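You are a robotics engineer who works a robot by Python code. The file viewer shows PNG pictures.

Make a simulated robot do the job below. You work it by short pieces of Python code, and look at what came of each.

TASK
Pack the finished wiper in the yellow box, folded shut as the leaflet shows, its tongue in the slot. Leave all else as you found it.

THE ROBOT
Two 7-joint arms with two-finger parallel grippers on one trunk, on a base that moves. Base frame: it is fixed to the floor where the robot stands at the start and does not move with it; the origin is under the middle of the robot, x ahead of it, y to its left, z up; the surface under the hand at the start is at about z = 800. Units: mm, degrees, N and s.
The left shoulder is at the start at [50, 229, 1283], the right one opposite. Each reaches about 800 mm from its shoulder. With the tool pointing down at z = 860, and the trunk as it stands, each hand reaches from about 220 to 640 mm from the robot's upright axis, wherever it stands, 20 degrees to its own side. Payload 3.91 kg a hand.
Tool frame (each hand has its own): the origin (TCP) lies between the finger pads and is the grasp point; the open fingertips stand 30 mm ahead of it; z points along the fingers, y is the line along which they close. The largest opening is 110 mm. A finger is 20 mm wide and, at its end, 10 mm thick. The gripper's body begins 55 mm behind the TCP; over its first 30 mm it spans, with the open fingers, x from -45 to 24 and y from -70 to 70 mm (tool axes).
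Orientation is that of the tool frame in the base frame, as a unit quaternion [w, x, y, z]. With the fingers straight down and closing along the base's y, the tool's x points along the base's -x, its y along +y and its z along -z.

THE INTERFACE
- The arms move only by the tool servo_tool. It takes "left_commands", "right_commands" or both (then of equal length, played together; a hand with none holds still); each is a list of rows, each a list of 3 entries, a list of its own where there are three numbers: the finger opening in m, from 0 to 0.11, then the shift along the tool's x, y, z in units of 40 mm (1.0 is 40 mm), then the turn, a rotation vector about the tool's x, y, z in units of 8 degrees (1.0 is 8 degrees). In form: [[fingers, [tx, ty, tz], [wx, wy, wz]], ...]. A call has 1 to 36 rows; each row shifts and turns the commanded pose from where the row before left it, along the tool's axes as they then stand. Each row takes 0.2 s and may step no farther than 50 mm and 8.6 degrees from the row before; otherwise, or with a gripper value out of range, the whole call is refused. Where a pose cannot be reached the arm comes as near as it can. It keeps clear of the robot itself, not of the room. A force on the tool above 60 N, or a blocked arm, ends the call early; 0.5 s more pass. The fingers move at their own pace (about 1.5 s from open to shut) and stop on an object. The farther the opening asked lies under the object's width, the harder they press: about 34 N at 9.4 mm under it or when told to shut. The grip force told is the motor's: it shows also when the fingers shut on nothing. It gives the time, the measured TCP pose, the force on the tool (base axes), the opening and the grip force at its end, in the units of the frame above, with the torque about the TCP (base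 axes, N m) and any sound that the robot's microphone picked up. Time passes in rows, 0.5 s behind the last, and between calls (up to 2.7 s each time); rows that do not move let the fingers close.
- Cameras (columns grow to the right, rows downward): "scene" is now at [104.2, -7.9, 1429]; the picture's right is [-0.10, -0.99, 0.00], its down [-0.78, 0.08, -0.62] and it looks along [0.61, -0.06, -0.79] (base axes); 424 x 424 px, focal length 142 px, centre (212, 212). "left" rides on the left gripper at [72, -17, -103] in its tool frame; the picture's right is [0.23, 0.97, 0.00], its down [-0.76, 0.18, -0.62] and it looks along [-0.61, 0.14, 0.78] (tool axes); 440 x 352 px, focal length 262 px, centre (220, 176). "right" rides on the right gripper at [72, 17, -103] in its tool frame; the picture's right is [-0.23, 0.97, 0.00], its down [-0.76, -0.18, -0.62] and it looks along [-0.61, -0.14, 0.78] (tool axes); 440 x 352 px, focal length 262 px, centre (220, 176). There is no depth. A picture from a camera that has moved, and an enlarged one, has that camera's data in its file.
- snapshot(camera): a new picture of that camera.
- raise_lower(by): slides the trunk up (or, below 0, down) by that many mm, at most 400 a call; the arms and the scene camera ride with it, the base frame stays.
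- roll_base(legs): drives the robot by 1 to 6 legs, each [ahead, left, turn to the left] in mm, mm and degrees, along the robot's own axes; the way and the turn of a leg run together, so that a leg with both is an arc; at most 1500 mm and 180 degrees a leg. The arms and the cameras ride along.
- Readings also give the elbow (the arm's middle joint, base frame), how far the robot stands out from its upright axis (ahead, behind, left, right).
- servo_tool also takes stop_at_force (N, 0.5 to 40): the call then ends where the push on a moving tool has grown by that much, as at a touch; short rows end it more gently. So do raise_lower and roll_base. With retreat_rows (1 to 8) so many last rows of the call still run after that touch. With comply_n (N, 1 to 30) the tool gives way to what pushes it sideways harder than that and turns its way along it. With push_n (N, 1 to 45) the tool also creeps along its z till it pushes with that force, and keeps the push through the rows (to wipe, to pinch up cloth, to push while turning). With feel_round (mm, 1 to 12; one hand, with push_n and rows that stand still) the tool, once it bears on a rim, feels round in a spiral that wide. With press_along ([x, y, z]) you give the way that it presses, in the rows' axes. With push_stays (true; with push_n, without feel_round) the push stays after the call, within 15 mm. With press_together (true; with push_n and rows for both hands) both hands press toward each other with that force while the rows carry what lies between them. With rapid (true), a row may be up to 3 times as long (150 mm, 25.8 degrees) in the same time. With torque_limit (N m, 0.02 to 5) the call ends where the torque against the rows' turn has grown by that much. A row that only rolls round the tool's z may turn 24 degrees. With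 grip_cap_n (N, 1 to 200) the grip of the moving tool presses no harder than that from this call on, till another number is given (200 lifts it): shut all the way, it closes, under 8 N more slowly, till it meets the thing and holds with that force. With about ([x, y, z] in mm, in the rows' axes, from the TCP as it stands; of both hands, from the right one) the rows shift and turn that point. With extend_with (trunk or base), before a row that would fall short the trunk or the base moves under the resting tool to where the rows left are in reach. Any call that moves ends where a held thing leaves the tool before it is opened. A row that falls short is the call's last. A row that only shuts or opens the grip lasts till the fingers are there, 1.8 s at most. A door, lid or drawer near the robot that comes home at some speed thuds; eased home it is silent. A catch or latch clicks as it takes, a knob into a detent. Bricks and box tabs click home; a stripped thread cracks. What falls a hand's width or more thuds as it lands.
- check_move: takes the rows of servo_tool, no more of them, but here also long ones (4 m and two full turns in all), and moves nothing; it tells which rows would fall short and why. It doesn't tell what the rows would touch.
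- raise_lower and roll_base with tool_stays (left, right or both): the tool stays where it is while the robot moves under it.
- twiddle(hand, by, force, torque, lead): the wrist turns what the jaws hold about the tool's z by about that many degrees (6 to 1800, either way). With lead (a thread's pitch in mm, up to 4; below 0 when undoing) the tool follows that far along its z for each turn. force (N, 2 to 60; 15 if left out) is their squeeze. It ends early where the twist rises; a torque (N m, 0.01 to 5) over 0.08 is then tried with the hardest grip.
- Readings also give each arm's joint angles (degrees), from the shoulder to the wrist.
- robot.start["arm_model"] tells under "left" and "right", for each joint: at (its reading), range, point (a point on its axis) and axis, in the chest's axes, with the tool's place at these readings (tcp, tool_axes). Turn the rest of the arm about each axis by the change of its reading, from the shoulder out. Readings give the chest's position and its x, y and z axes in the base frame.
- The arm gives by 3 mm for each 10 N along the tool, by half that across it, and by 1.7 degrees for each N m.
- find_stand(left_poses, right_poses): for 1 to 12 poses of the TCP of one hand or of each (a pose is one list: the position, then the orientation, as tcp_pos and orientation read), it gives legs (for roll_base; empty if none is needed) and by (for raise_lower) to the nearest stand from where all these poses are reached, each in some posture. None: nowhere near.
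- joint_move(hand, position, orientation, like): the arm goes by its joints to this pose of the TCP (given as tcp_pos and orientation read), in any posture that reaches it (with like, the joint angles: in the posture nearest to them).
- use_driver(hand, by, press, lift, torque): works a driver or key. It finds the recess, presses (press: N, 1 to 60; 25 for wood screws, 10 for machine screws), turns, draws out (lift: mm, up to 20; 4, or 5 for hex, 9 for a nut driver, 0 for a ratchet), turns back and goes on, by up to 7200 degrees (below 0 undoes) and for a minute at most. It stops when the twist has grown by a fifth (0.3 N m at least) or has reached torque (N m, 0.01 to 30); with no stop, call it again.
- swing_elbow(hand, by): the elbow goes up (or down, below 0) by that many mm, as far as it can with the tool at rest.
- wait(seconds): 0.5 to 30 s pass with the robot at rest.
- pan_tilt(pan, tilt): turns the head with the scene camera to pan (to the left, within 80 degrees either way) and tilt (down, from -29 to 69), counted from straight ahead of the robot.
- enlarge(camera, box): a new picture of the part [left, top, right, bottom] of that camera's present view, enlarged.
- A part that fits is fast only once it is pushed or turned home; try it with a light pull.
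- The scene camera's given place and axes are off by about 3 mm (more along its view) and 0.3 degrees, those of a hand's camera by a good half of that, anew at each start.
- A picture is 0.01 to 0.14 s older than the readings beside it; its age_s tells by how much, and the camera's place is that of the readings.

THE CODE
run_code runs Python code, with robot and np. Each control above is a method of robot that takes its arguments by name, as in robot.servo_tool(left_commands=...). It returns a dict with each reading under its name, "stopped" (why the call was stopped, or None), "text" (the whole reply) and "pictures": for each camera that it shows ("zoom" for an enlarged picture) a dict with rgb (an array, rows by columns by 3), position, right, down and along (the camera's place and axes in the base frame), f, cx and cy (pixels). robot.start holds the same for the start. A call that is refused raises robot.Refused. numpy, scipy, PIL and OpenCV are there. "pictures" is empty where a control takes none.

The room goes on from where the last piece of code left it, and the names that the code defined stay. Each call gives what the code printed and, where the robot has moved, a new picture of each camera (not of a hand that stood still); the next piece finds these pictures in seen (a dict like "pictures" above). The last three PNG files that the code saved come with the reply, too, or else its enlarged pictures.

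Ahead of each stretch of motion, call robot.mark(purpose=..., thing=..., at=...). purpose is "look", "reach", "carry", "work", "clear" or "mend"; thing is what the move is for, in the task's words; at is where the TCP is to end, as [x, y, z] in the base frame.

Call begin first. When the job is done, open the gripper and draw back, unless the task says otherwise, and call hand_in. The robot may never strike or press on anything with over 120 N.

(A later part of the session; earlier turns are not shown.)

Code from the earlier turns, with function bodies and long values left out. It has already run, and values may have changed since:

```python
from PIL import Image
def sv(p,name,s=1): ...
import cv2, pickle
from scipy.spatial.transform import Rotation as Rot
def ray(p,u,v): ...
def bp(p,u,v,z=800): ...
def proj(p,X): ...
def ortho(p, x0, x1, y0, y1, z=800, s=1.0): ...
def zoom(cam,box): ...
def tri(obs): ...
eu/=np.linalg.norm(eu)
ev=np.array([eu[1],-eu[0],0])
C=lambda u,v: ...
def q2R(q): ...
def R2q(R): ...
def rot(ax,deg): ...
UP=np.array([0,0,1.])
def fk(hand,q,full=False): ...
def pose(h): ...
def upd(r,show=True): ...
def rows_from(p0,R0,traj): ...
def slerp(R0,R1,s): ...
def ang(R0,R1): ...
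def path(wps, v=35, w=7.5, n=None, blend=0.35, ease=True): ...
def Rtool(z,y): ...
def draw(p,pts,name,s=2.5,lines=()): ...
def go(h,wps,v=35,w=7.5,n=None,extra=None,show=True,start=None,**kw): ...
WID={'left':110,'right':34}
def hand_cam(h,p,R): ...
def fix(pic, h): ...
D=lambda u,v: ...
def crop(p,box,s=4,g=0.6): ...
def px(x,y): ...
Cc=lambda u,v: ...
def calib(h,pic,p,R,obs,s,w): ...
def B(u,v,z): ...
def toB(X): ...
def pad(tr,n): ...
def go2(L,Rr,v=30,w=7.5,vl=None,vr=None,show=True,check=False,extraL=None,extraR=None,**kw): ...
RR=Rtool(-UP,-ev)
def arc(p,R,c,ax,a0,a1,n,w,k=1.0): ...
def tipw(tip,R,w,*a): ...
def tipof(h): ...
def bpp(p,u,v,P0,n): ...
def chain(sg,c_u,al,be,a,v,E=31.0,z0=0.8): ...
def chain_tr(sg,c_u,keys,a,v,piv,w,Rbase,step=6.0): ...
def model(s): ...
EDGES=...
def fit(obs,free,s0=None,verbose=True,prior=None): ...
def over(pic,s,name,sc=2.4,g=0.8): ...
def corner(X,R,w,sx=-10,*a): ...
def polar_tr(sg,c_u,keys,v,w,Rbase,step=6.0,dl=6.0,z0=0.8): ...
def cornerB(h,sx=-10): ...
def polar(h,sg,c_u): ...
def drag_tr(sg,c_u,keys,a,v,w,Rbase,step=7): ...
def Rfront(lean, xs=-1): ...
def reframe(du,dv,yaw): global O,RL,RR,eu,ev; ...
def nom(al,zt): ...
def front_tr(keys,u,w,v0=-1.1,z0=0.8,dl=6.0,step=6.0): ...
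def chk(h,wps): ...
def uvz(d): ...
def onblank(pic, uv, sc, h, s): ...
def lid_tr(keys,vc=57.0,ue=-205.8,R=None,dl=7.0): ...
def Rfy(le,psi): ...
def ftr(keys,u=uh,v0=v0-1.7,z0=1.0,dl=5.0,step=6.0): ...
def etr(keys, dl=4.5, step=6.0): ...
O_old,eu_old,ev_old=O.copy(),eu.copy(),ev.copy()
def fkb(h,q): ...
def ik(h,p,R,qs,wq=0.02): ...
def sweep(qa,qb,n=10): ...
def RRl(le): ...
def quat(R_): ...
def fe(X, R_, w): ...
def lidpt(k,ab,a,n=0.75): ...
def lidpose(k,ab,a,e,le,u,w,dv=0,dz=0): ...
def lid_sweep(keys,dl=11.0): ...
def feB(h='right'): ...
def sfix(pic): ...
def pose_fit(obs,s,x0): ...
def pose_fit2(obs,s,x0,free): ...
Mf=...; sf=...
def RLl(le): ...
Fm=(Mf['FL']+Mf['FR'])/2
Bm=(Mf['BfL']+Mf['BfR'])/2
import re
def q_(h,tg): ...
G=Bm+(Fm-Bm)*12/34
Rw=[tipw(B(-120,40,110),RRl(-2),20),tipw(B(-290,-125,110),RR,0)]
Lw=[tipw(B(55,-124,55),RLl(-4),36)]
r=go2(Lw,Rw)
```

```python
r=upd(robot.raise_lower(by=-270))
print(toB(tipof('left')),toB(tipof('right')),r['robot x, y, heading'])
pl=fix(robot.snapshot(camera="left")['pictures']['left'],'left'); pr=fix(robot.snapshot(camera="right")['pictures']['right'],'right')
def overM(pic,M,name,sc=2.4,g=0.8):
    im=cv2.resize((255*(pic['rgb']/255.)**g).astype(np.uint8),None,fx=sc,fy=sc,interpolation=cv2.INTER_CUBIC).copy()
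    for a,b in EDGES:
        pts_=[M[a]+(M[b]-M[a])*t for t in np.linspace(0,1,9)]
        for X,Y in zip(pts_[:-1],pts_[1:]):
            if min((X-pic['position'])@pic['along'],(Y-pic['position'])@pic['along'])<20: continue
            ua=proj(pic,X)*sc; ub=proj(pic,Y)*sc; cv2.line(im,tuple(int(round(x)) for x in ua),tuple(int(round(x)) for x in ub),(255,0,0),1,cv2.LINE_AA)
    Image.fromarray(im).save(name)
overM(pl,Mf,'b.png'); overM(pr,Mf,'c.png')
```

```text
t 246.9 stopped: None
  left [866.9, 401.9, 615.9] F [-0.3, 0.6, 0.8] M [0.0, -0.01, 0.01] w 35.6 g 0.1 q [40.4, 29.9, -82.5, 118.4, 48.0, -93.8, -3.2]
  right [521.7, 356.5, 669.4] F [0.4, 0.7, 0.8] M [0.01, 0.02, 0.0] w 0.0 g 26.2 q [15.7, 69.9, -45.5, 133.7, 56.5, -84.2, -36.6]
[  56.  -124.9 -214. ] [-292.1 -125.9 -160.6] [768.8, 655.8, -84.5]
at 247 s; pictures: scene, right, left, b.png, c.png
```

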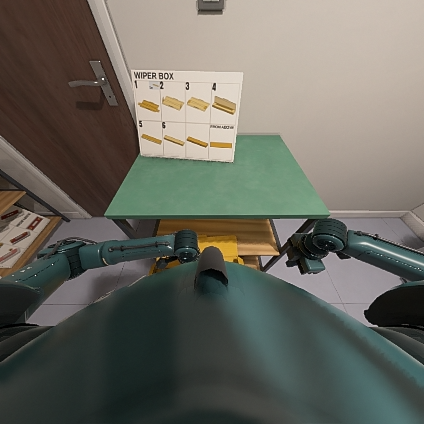

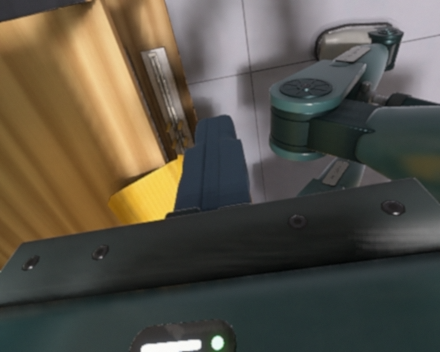

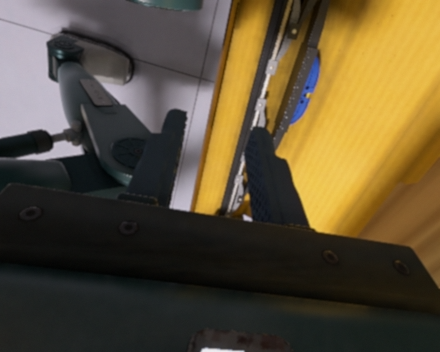

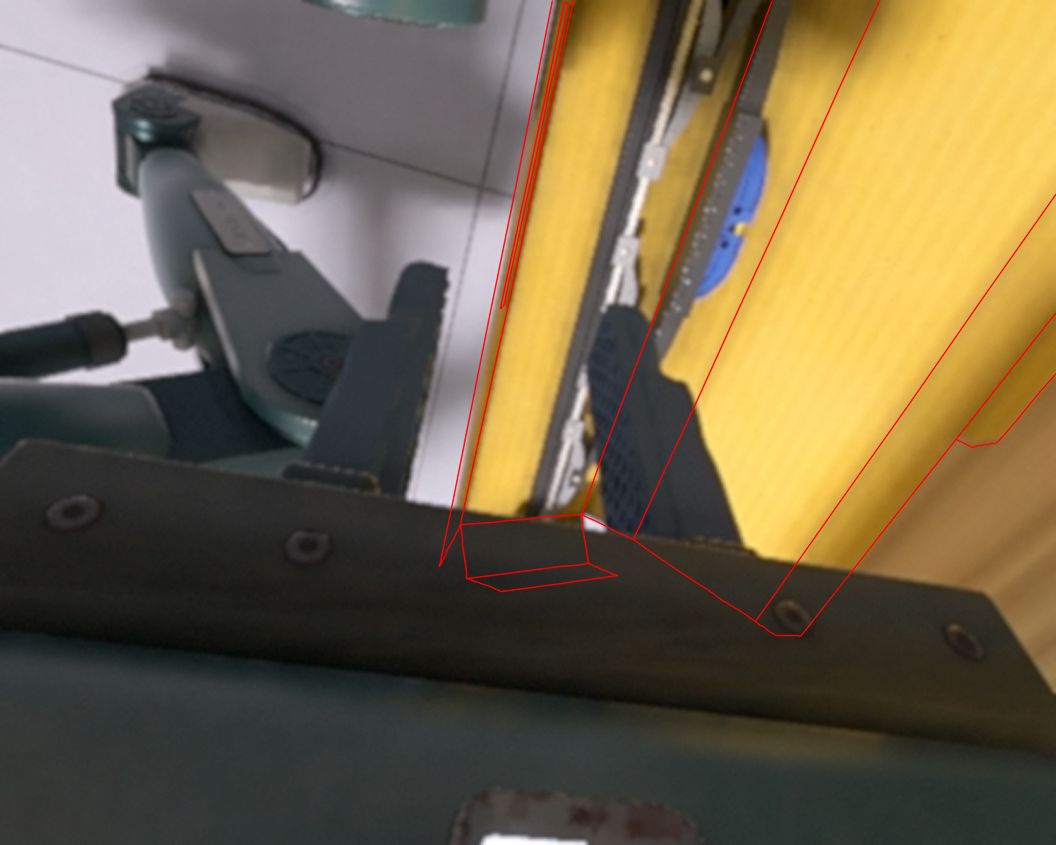

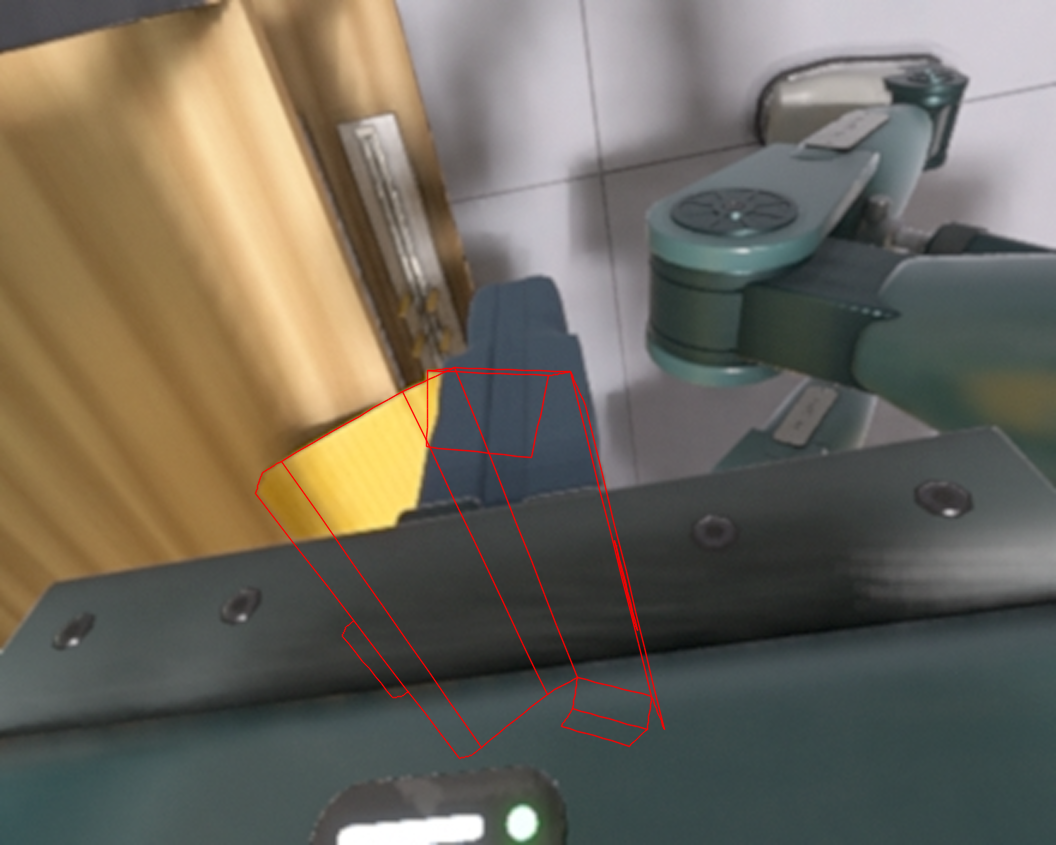

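```python
p,R=pose('left')
for le in (-11,-13,-15,-17):
    Rg=RLl(le); Gp=B(50,-128.4,-320.2)+11*Rg[:,2]
    W=[tipw(Gp-62*Rg[:,2],Rg,36),tipw(Gp,Rg,32,0.5)]
    tr=path([(p,R,36)]+W,v=22); t=chk('left',tr); print(le,len(tr),t)
    if 'every row' in t: break
if 'every row' in t:
    r=go('left',W,v=22); LG=le
    print(toB(tipof('left')),toB(Gp),toB(np.array(r['left_elbow'])))
    pl=fix(robot.snapshot(camera="left")['pictures']['left'],'left'); overM(pl,Mf,'b.png')
```

```text
-11 11 left hand would fall short: row 10 (row 10: the arm would meet the robot's body; short by 7.0 mm and 0.0 degrees; no clear posture reaches the last pose from here; it does with the base -71.0 mm ahead and 71.0 to the left; it does with the tool turned by [15.0, 2.0, 0.0] degrees about the base axes; with extend_with the robot lo
-13 11 every row is in reach
t 249.8 stopped: None
  left [859.5, 402.0, 497.1] F [-0.1, 0.4, -0.2] M [-0.02, 0.02, 0.02] w 31.6 g 0.1 q [33.5, 24.0, -84.6, 93.0, 50.0, -79.2, -16.7]
  right [522.3, 357.8, 669.1] F [0.8, 0.1, -0.2] M [0.04, -0.01, 0.01] w 0.0 g 25.8 q [15.7, 69.8, -45.5, 133.6, 56.4, -84.1, -36.7]
  | left joints allow a turn about the tool's z of: [0.0, 0.0]
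[  48.6 -130.8 -332.1] [  50.  -130.9 -330.9] [ 324.1 -161.1  -29. ]
at 250 s; pictures: scene, left, b.png
```

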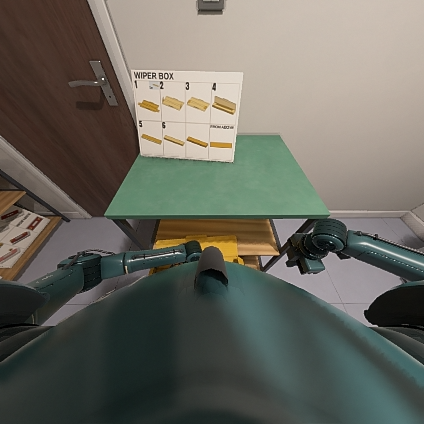

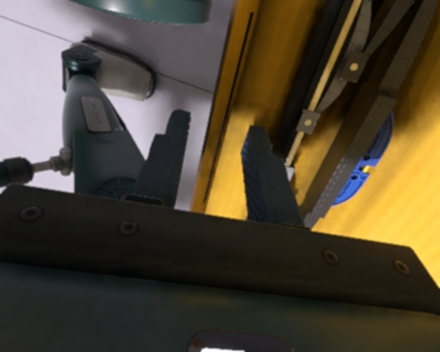

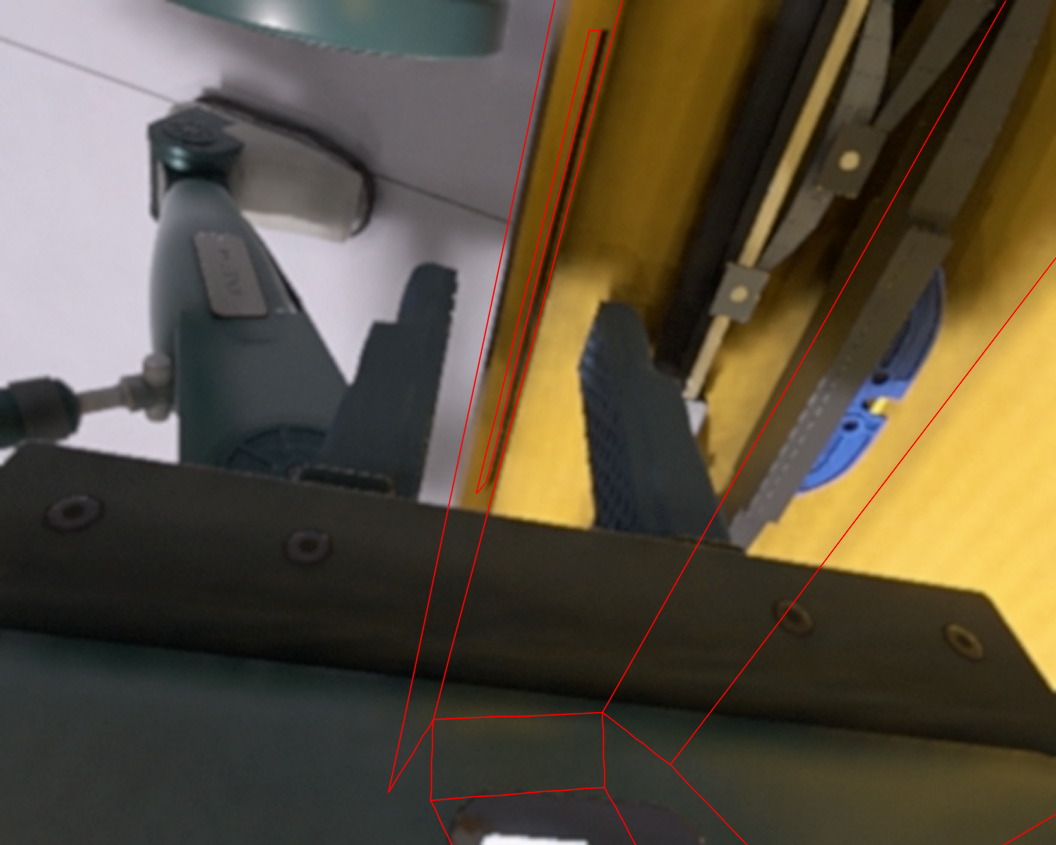

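```python
rows=[[w/1000,[0,0,0],[0,0,0]] for w in (24,17,11,6,0,0)]
r=upd(robot.servo_tool(left_commands=rows)); WID['left']=0
print(toB(tipof('left')))
pl=fix(robot.snapshot(camera="left")['pictures']['left'],'left'); overM(pl,Mf,'b.png')
pr=fix(robot.snapshot(camera="right")['pictures']['right'],'right'); overM(pr,Mf,'c.png')
```

```text
t 252.2 stopped: None
  left [860.4, 401.2, 497.1] F [1.1, -3.3, -0.2] M [-0.12, -0.03, 0.06] w 0.7 g 29.0 q [33.6, 24.1, -84.5, 93.1, 49.8, -79.2, -16.5]
  right [522.3, 357.8, 669.1] F [0.0, -0.2, 0.5] M [0.0, 0.01, -0.02] w 0.0 g 26.7 q [15.7, 69.8, -45.5, 133.6, 56.4, -84.1, -36.7]
  | left joints allow a turn about the tool's z of: [0.0, 0.0]
[  49.3 -129.7 -332.1]
at 252 s; pictures: scene, left, b.png, c.png
```

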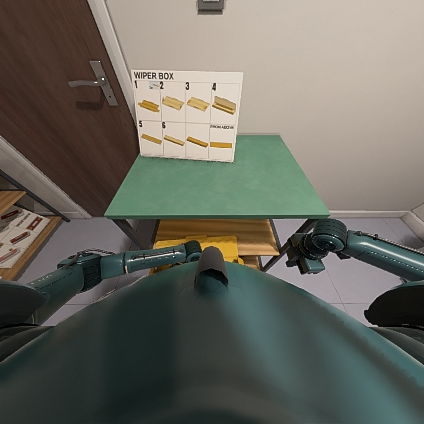

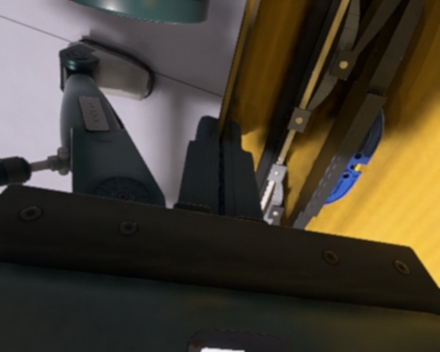

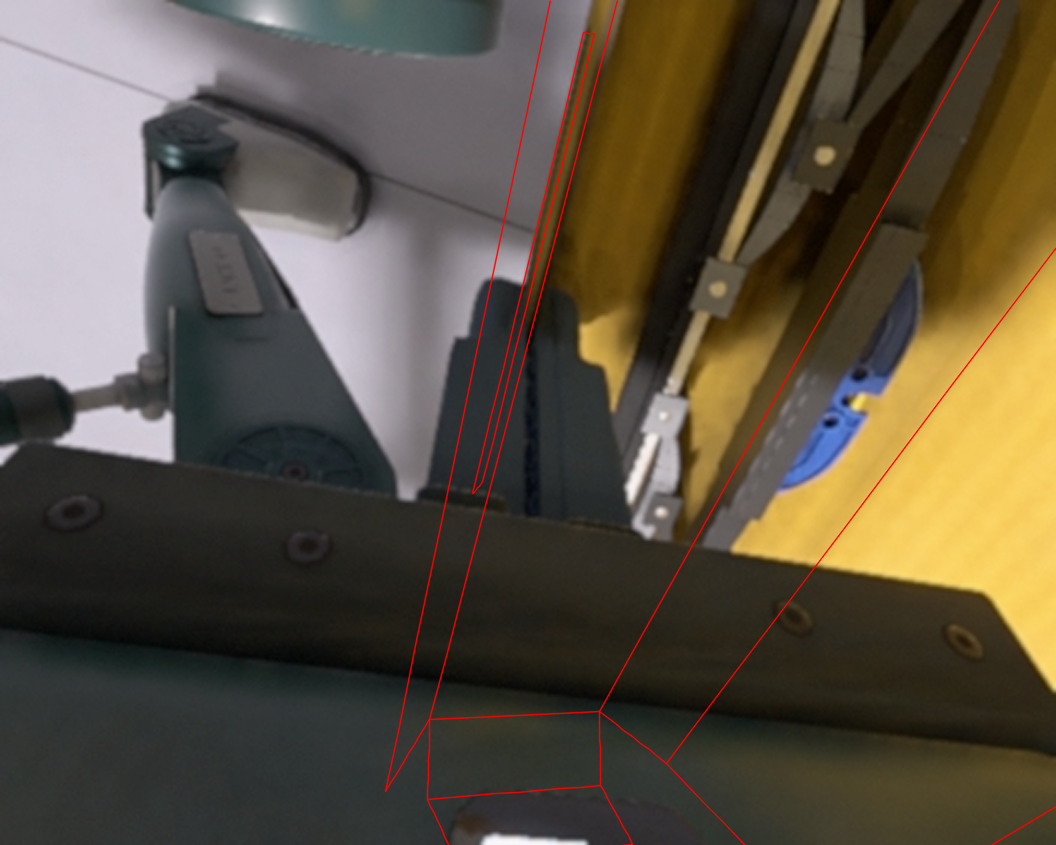

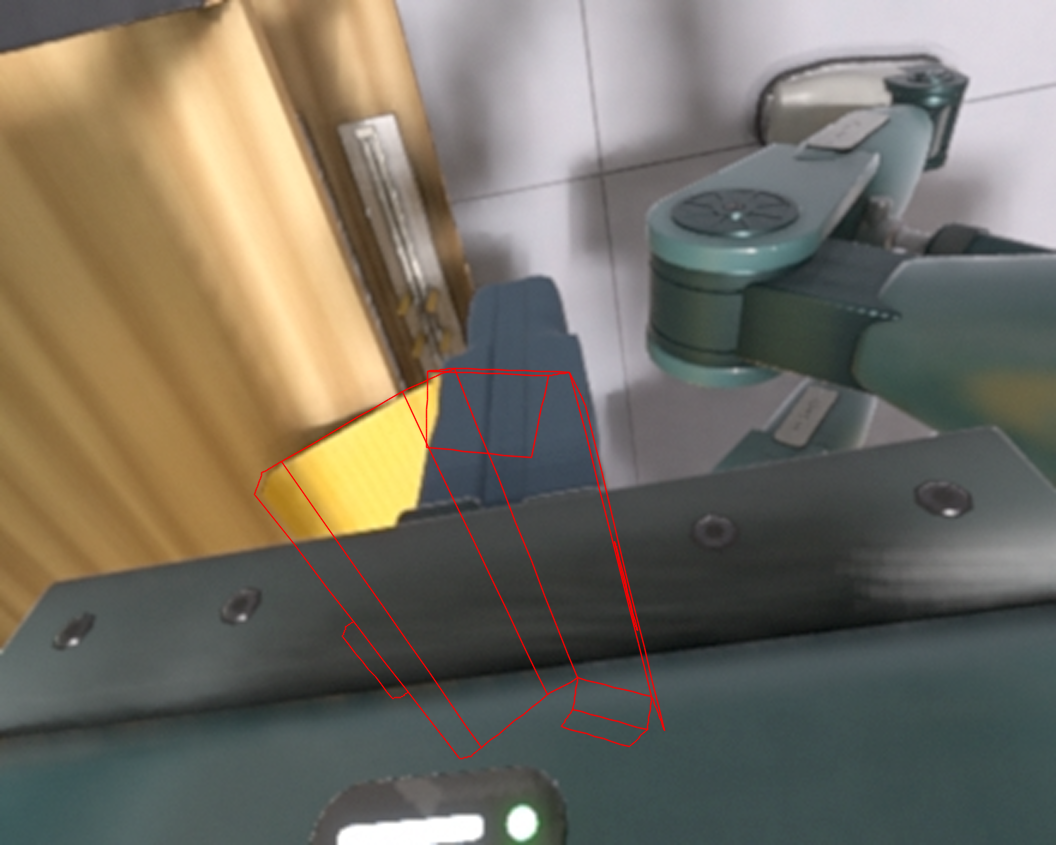

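```python
robot.mark(purpose="mend",thing="fallen yellow box (bring it back onto the table)",at=[float(x) for x in B(0,40,42)])
r=upd(robot.roll_base(legs=[[-200,0,0]],tool_stays='left'))
print(toB(tipof('left')),toB(tipof('right')),r['robot x, y, heading'],r['stopped'])
pl=fix(robot.snapshot(camera="left")['pictures']['left'],'left'); overM(pl,Mf,'b.png')
c=zoom('scene',(150,195,280,290)); overM(sfix(c),Mf,'z3.png')
```

```text
t 256.7 stopped: None
  left [860.6, 396.2, 495.4] F [0.5, 0.9, -0.8] M [0.03, -0.08, 0.04] w 0.7 g 29.4 q [48.9, 2.9, -75.1, 40.1, 62.5, -76.5, -50.6]
  right [504.5, 552.0, 668.6] F [-0.3, 0.0, 0.1] M [0.0, -0.01, 0.0] w 0.0 g 26.6 q [15.7, 69.8, -45.5, 133.6, 56.4, -84.1, -36.7]
[  48.9 -124.9 -333.8] [-281.9 -321.9 -161.4] [757.5, 854.5, -84.6] None
at 257 s; pictures: scene, right, b.png, z3.png
```

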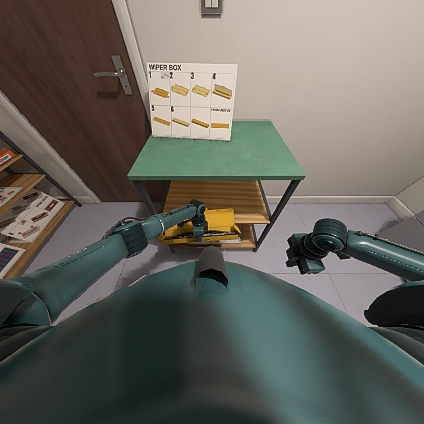

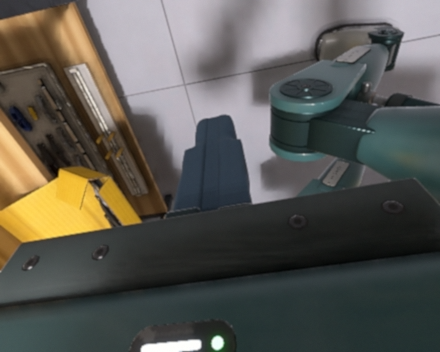

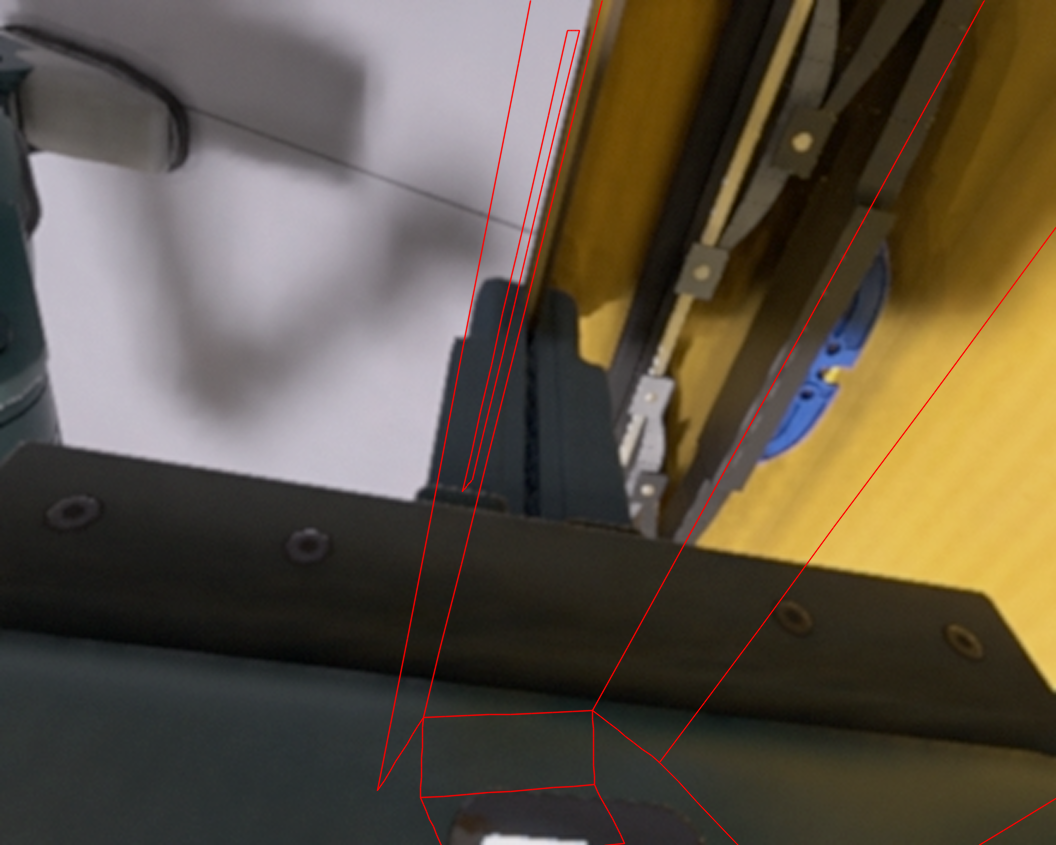

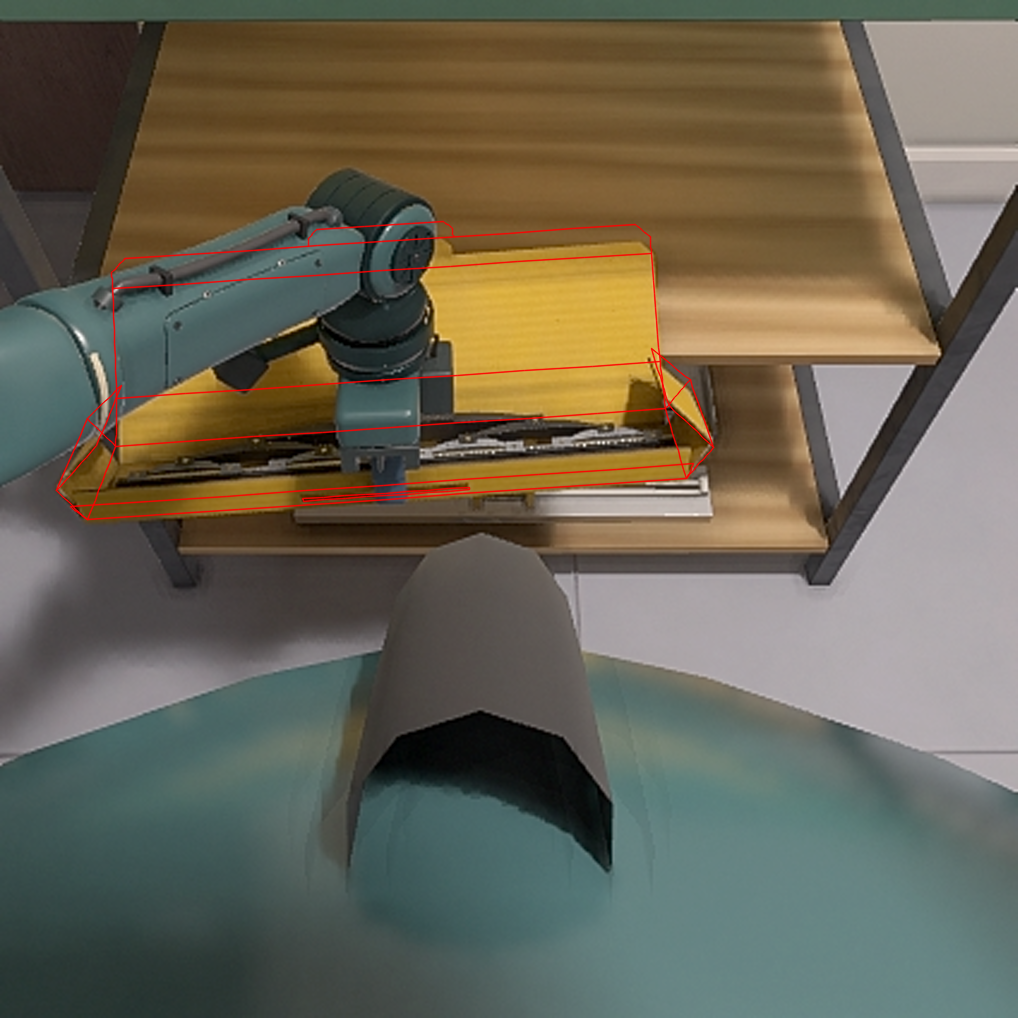

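```python
p,R=pose('left'); t0=toB(tipof('left')); print(uvz(R[:,2]),uvz(R[:,1]))
def tilt(R_,deg):
    a=rot(eu,deg)@R_
    return a if (a[:,2]-R_[:,2])@ev*deg>=0 else rot(eu,-deg)@R_
W=[tipw(B(t0[0],t0[1]-4,t0[2]+2),tilt(R,30),0),tipw(B(t0[0]-3,t0[1]-22,t0[2]+25),tilt(R,44),0),tipw(B(t0[0]-14,t0[1]-112,t0[2]+115),tilt(R,45),0)]
tr=path([(p,R,0)]+W,v=16,w=4.5); t=chk('left',tr); print(len(tr),t)
if 'every row' in t:
    r=go('left',W,v=16,w=4.5)
    print(toB(tipof('left')))
    c=zoom('scene',(150,195,280,290)); sv(c,'z3.png',2.4)
    pr=fix(robot.snapshot(camera="right")['pictures']['right'],'right'); sv(pr,'c.png',2.4)
```

```text
[-0.   -0.23 -0.97] [ 0.01  0.97 -0.23]
20 every row is in reach
t 261.1 stopped: None
  left [829.4, 529.6, 608.4] F [0.2, 0.0, -0.4] M [0.02, 0.02, 0.01] w 0.7 g 29.7 q [35.6, 24.9, -89.1, 116.6, 4.2, -92.9, 1.8]
  right [504.5, 551.9, 668.5] F [0.3, -0.6, 0.4] M [-0.01, -0.01, -0.02] w 0.0 g 26.7 q [15.7, 69.9, -45.5, 133.6, 56.4, -84.2, -36.6]
  | left joints allow a turn about the tool's z of: [230.0, -130.0]
  | heard: thud
[  36.4 -238.6 -217.1]
at 262 s; pictures: scene, left, z3.png, c.png
```

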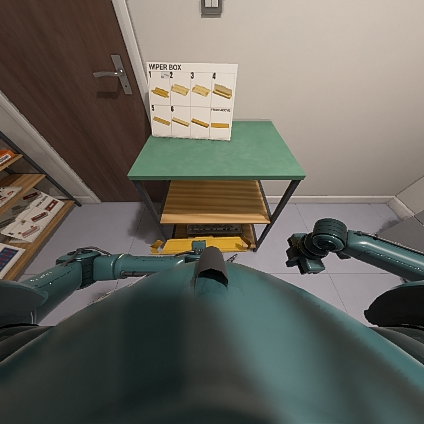

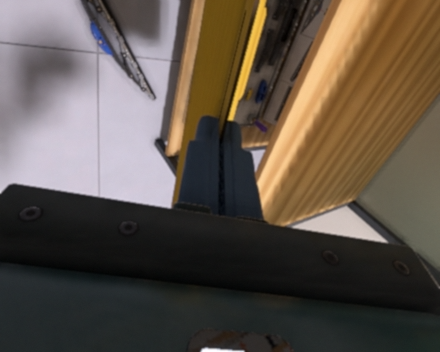

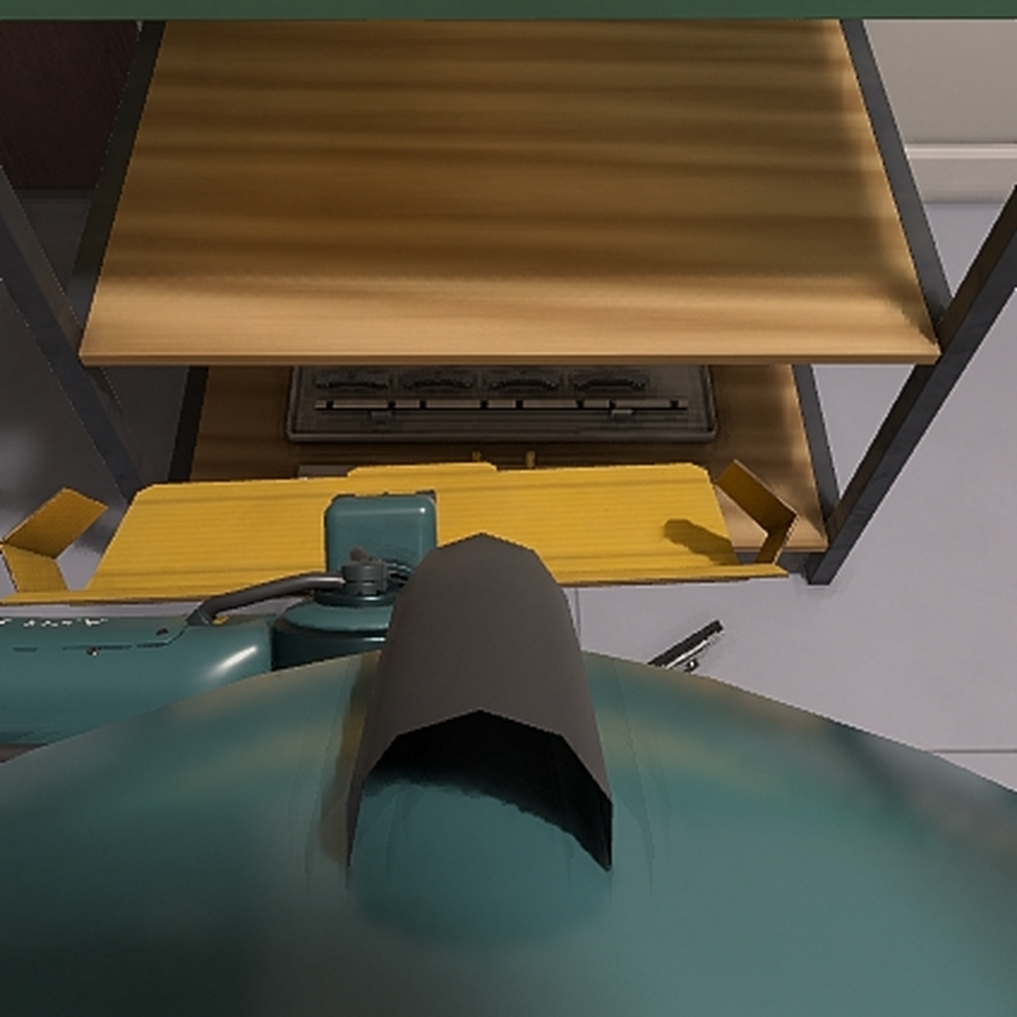

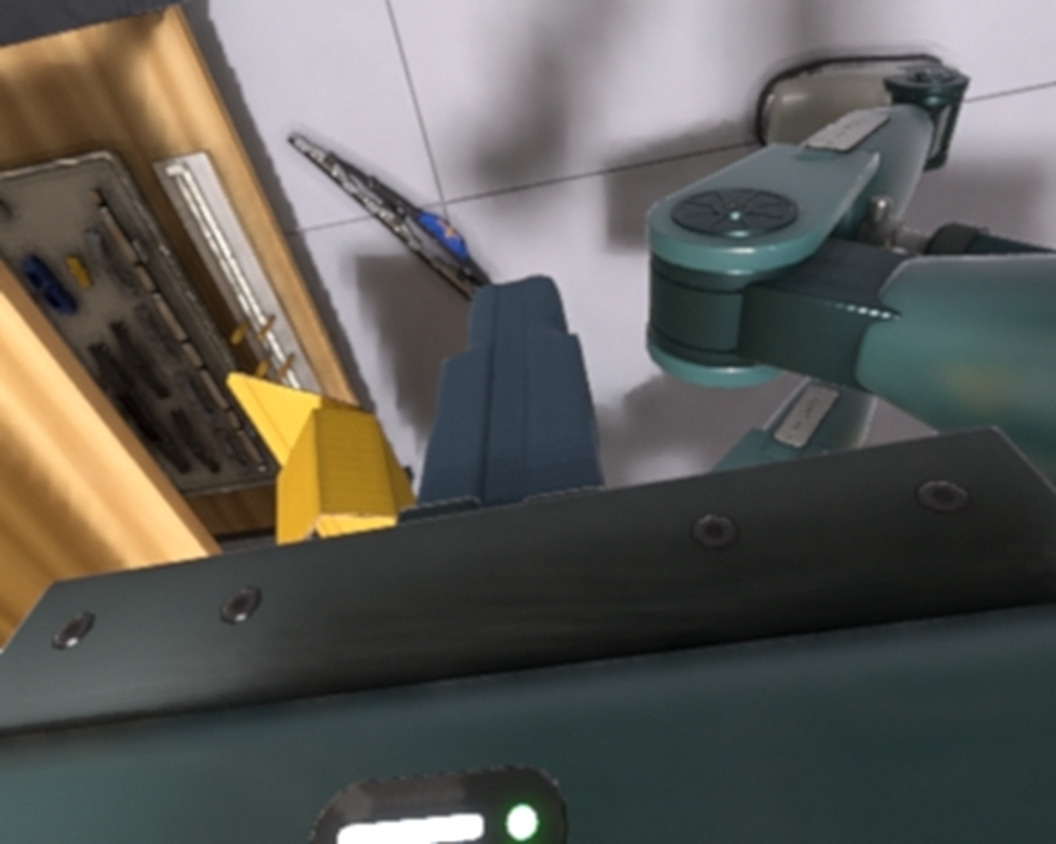

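```python
pl=fix(robot.snapshot(camera="left")['pictures']['left'],'left')
cs=sfix(c); cw=zoom('scene',(135,225,270,275)); sv(cw,'z1.png',2.4)
zr=fix(zoom('right',(80,40,220,230)),'right'); sv(zr,'z2.png',2.4)
zl=fix(zoom('left',(70,0,170,110)),'left'); sv(zl,'z3.png',2.4)
```

```text
at 262 s; pictures: z1.png, z2.png, z3.png
```

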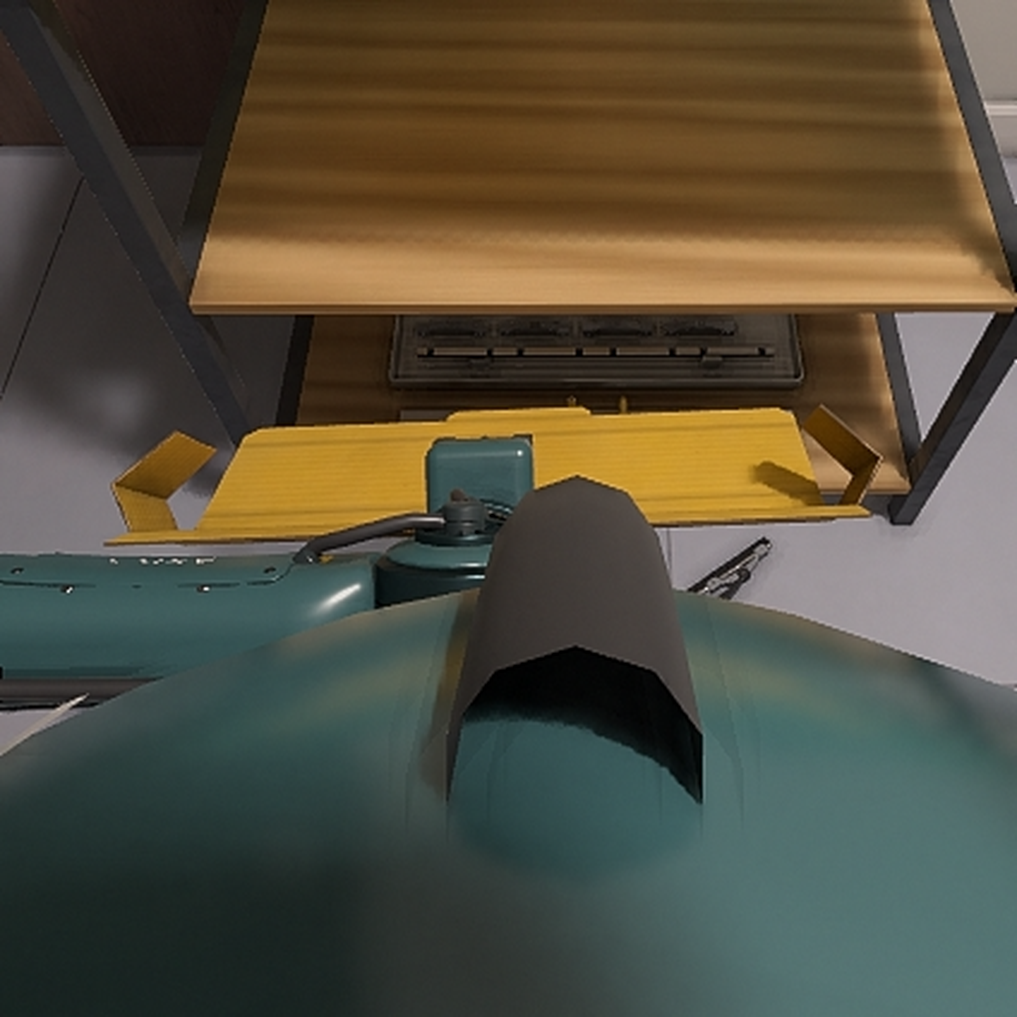

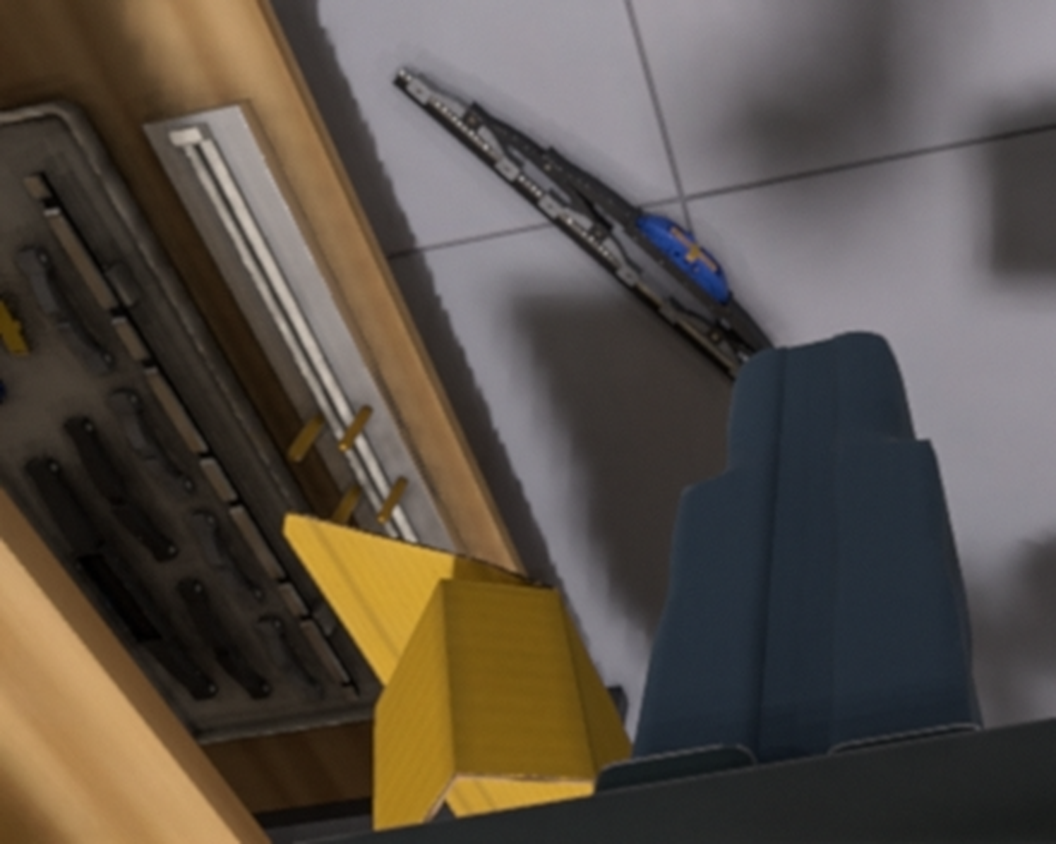

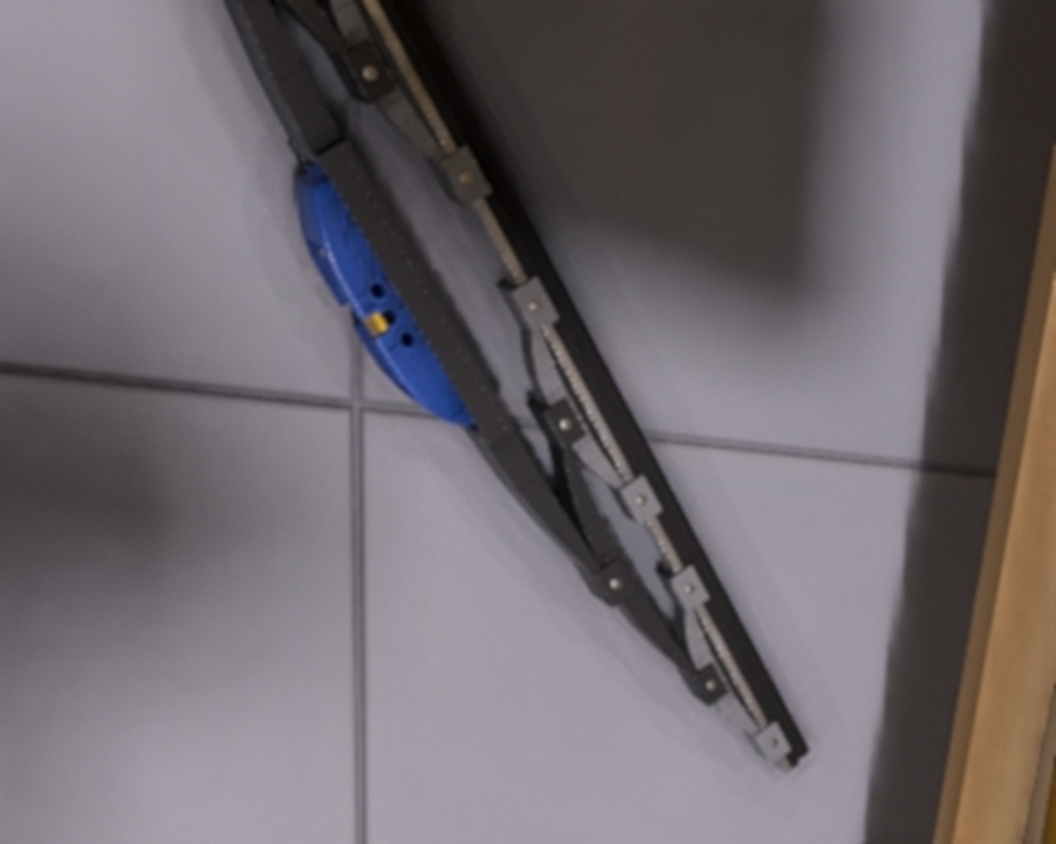

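```python
cws=sfix(cw)
PS={'FL':(104,545),'FR':(872,515),'EfL':(112,486),'EfR':(881,458),'EbL':(166,499),'DfL':(177,431),'DbL':(215,449),'DfR':(821,404),'DbR':(803,425),'P1L':(252,431),'P1R':(783,409),'T0L':(447,421),'T0R':(590,414)}
PR={'EbR':(441,580),'BbR':(556,589),'EfR':(455,775),'BfR':(597,782)}
xh,Mh,sh_=pose_fit2([(cws,2.4,PS),(zr,2.4,PR)],dict(sf,f=-10),np.array([40,-232,-227,-75,0,0]),['k','l','f','eL','dL','eR','dR'])
for k in ('FL','FR','BfL','BfR','BbL','BbR','KL','KR','P1L','P1R'): print(k,toB(Mh[k]))
overM(pl,Mh,'b.png')
# wiper
for nm,uv,z in [('claw',(465,178),14),('claw',(533,306),14),('claw',(640,500),14),('claw',(688,589),14),('claw end',(774,742),14),('lip end',(806,752),7),('bridge a',(348,143),21),('bridge b',(512,432),21),('bridge a2',(314,154),22),('bridge b2',(487,445),22),('adapter',(378,323),19)]:
    print(nm,toB(bp(zl,uv[0]/2.4,uv[1]/2.4,z)))
X,res=tri([(zl,378/2.4,323/2.4),(zr,697/2.4,253/2.4)]); print(toB(X),res)
X,res=tri([(zl,800/2.4,760/2.4),(zr,396/2.4,78/2.4),(cws,767/2.4,540/2.4)]); print(toB(X),res)
print('axis',toB(np.array(r['robot x, y, heading'][:2]+[0])))
```

```text
[  41.4 -234.1 -226.5  -72.7    2.3    1.4] {'k': np.float64(-9.0), 'l': np.float64(71.0), 'f': np.float64(-13.0), 'eL': np.float64(61.0), 'dL': np.float64(74.0), 'eR': np.float64(58.0), 'dR': np.float64(73.0)} [ 0.6 -0.6  0.6  0.6  0.3  0.3  0.3  0.9 -0.1  1.5 -0.4 -0.2  0.9 -0.3
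  0.1  0.  -0.4 -0.4  1.3 -1.7 -0.4 -0.2 -3.5  0.5  1.2  1.5 -0.1 -0.1
 -0.7  0.5  0.3  0.5 -0.9  0.3]
FL [ 249.3 -245.2 -205.2]
FR [-163.2 -255.2 -188.5]
BfL [ 247.7 -227.9 -234.5]
BfR [-164.8 -237.9 -217.8]
BbL [ 244.1 -204.3 -310.4]
BbR [-168.5 -214.3 -293.7]
KL [ 242.5 -199.  -346.2]
KR [-170.1 -209.  -329.5]
P1L [ 228.9  -95.3 -365.2]
P1R [-163.1 -104.8 -349.3]
claw [ -40.1 -148.5 -786. ]
claw [ -72.5 -129.4 -786. ]
claw [-128.5  -95.  -786. ]
claw [-157.5  -77.6 -786. ]
claw end [-213.4  -42.7 -786. ]
lip end [-221.   -27.1 -793. ]
bridge a [ -33.7 -180.9 -779. ]
bridge b [-107.4 -137.5 -779. ]
bridge a2 [ -37.3 -189.9 -778. ]
bridge b2 [-111.4 -145.2 -778. ]
adapter [ -80.  -174.6 -781. ]
[ -78.7 -179.2 -777.2] [3.8 3.8]
[-222.3  -33.  -788.7] [1.9 1.2 1. ]
axis [  10.6 -586.1 -800. ]
at 262 s; pictures: b.png
```

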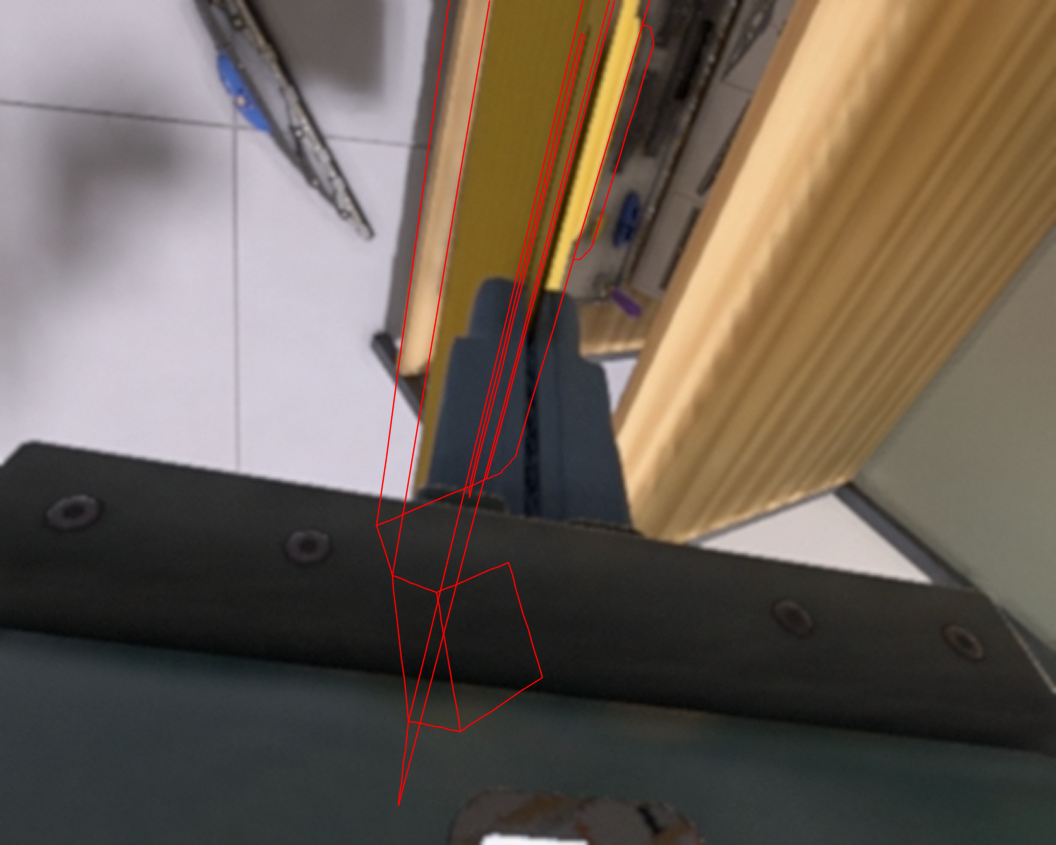

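```python
sc=robot.snapshot(camera='scene')['pictures']['scene']; AX=np.array(r['robot x, y, heading'][:2]+[0.]); HD=r['robot x, y, heading'][2]
for uv in [(80,203),(60,225),(30,260),(0,290),(395,200),(420,215)]:
    X=bp(sc,uv[0],uv[1],0); print(uv,toB(X),round(np.linalg.norm(X-AX)))
for uv in [(47,176),(25,150),(0,128)]:
    for z in (300,600): X=bp(sc,uv[0],uv[1],z); print(' shelf',uv,z,toB(X),round(np.linalg.norm((X-AX)[:2])))
ba,bb=bp(zl,348/2.4,143/2.4,21),bp(zl,512/2.4,432/2.4,21)
wa=(bb-ba)/np.linalg.norm(bb-ba); wb=np.cross(UP,wa); wb*=np.sign(wb@ev)   # wb: from bridge toward blade
WC=(ba+bb)/2-12*wb-2.5*ev; WC[2]=0
Rw_=Rtool(-UP,wb); print(toB(WC),uvz(Rw_[:,0]),uvz(Rw_[:,1]))
tg=tipw(WC+4*UP,Rw_,40)
print(robot.find_stand(right_poses=[[float(x) for x in tg[0]]+quat(tg[1])])['text'])
for turn in (55,62,70,80):
    Rz=rot(UP,-turn); mv=lambda X:AX+Rz@(X-AX)
    t2=tipw(mv(WC)+4*UP,Rz@Rw_,40)
    print(turn,q_('right',t2))
    t3=tipw(mv(WC)+310*UP,Rz@Rw_,44); p,R=pose('right')
    print('   roll',np.round(np.degrees(Rot.from_matrix(R.T@t3[1]).as_rotvec())),chk('right',path([(p,R,0),t3],v=35))[:200])
```

```text
(80, 203) [1388.5  613.8 -800. ] 1827
(60, 225) [1432.1  332.1 -800. ] 1692
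(30, 260) [1469.3   -5.6 -800. ] 1570
(0, 290) [1524.2 -221.2 -800. ] 1557
(395, 200) [-2068.4   502.2  -800. ] 2347
(420, 215) [-2148.8   291.1  -800. ] 2331
 shelf (47, 176) 300 [1524.8  697.2 -500. ] 1985
 shelf (47, 176) 600 [ 992.1  285.4 -200. ] 1313
 shelf (25, 150) 300 [2099.9 1201.8 -500. ] 2750
 shelf (25, 150) 600 [1366.   613.4 -200. ] 1810
 shelf (0, 128) 300 [2916.  1842.3 -500. ] 3787
 shelf (0, 128) 600 [1896.6 1029.9 -200. ] 2484
[ -76.6 -172.  -800. ] [ 0.86 -0.51 -0.  ] [0.51 0.86 0.  ]
legs: None
by: None
55 no clear posture reaches the last pose from here
   roll [  -0.    0. -155.] every row is in reach
62 no clear posture reaches the last pose from here
   roll [  -0.    0. -148.] every row is in reach
70 no clear posture reaches the last pose from here
   roll [  -0.    0. -140.] every row is in reach
80 no clear posture reaches the last pose from here
   roll [  -0.    0. -130.] every row is in reach
at 262 s; pictures: scene
```

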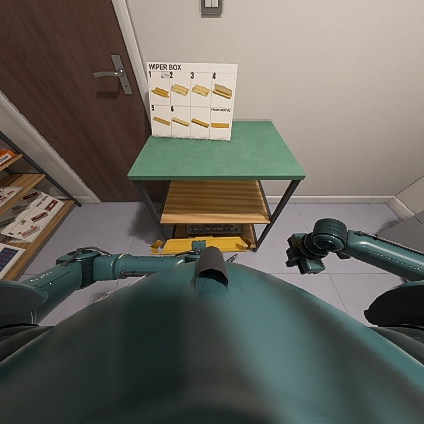

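```python
m=robot.start['arm_model']['right']; P=np.array(m['point']); print(np.round(P),np.round(m['tcp']),m['slides'])
print([round(np.linalg.norm(P[i+1]-P[i])) for i in range(6)],round(np.linalg.norm(np.array(m['tcp'])-P[6])))
def fs(tg,h='right'):
    return robot.find_stand(**{h+'_poses':[[float(x) for x in tg[0]]+quat(tg[1])]})['text'].replace('\n',' ')
for z in (4,20,40,60,80,100,140):
    print(z,fs(tipw(WC+z*UP,Rw_,40)),'|',fs(tipw(WC+z*UP,Rtool(-UP,-wb),40)))
print(r['trunk travel left (down, up)'])
```

```text
[[  50. -165.    0.]
 [  50. -229.    0.]
 [ 116. -246.  -63.]
 [ 285. -279. -197.]
 [ 376. -252. -174.]
 [ 549. -183.  -91.]
 [ 549. -183. -146.]] [ 549. -183. -281.] [False, False, False, False, False, False, False]
[64, 93, 218, 98, 204, 55] 135
4 legs: None by: None | legs: None by: None
20 legs: None by: None | legs: None by: None
40 legs: [[75.0, -225.0, 0.0], [0.0, 0.0, 90.0]] by: -200.0 | legs: [[75.0, -225.0, 0.0], [0.0, 0.0, 90.0]] by: -200.0
60 legs: [[0.0, 0.0, 60.0]] by: -200.0 | legs: [[0.0, 0.0, 60.0]] by: -200.0
80 legs: [[0.0, 0.0, 60.0]] by: -200.0 | legs: [[0.0, 0.0, 60.0]] by: -200.0
100 legs: [[0.0, 0.0, 60.0]] by: -200.0 | legs: [[0.0, 0.0, 60.0]] by: -200.0
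140 legs: [[0.0, 0.0, 60.0]] by: -200.0 | legs: [[0.0, 0.0, 60.0]] by: -200.0
[-232.0, 271.0]
at 262 s; pictures: scene
```

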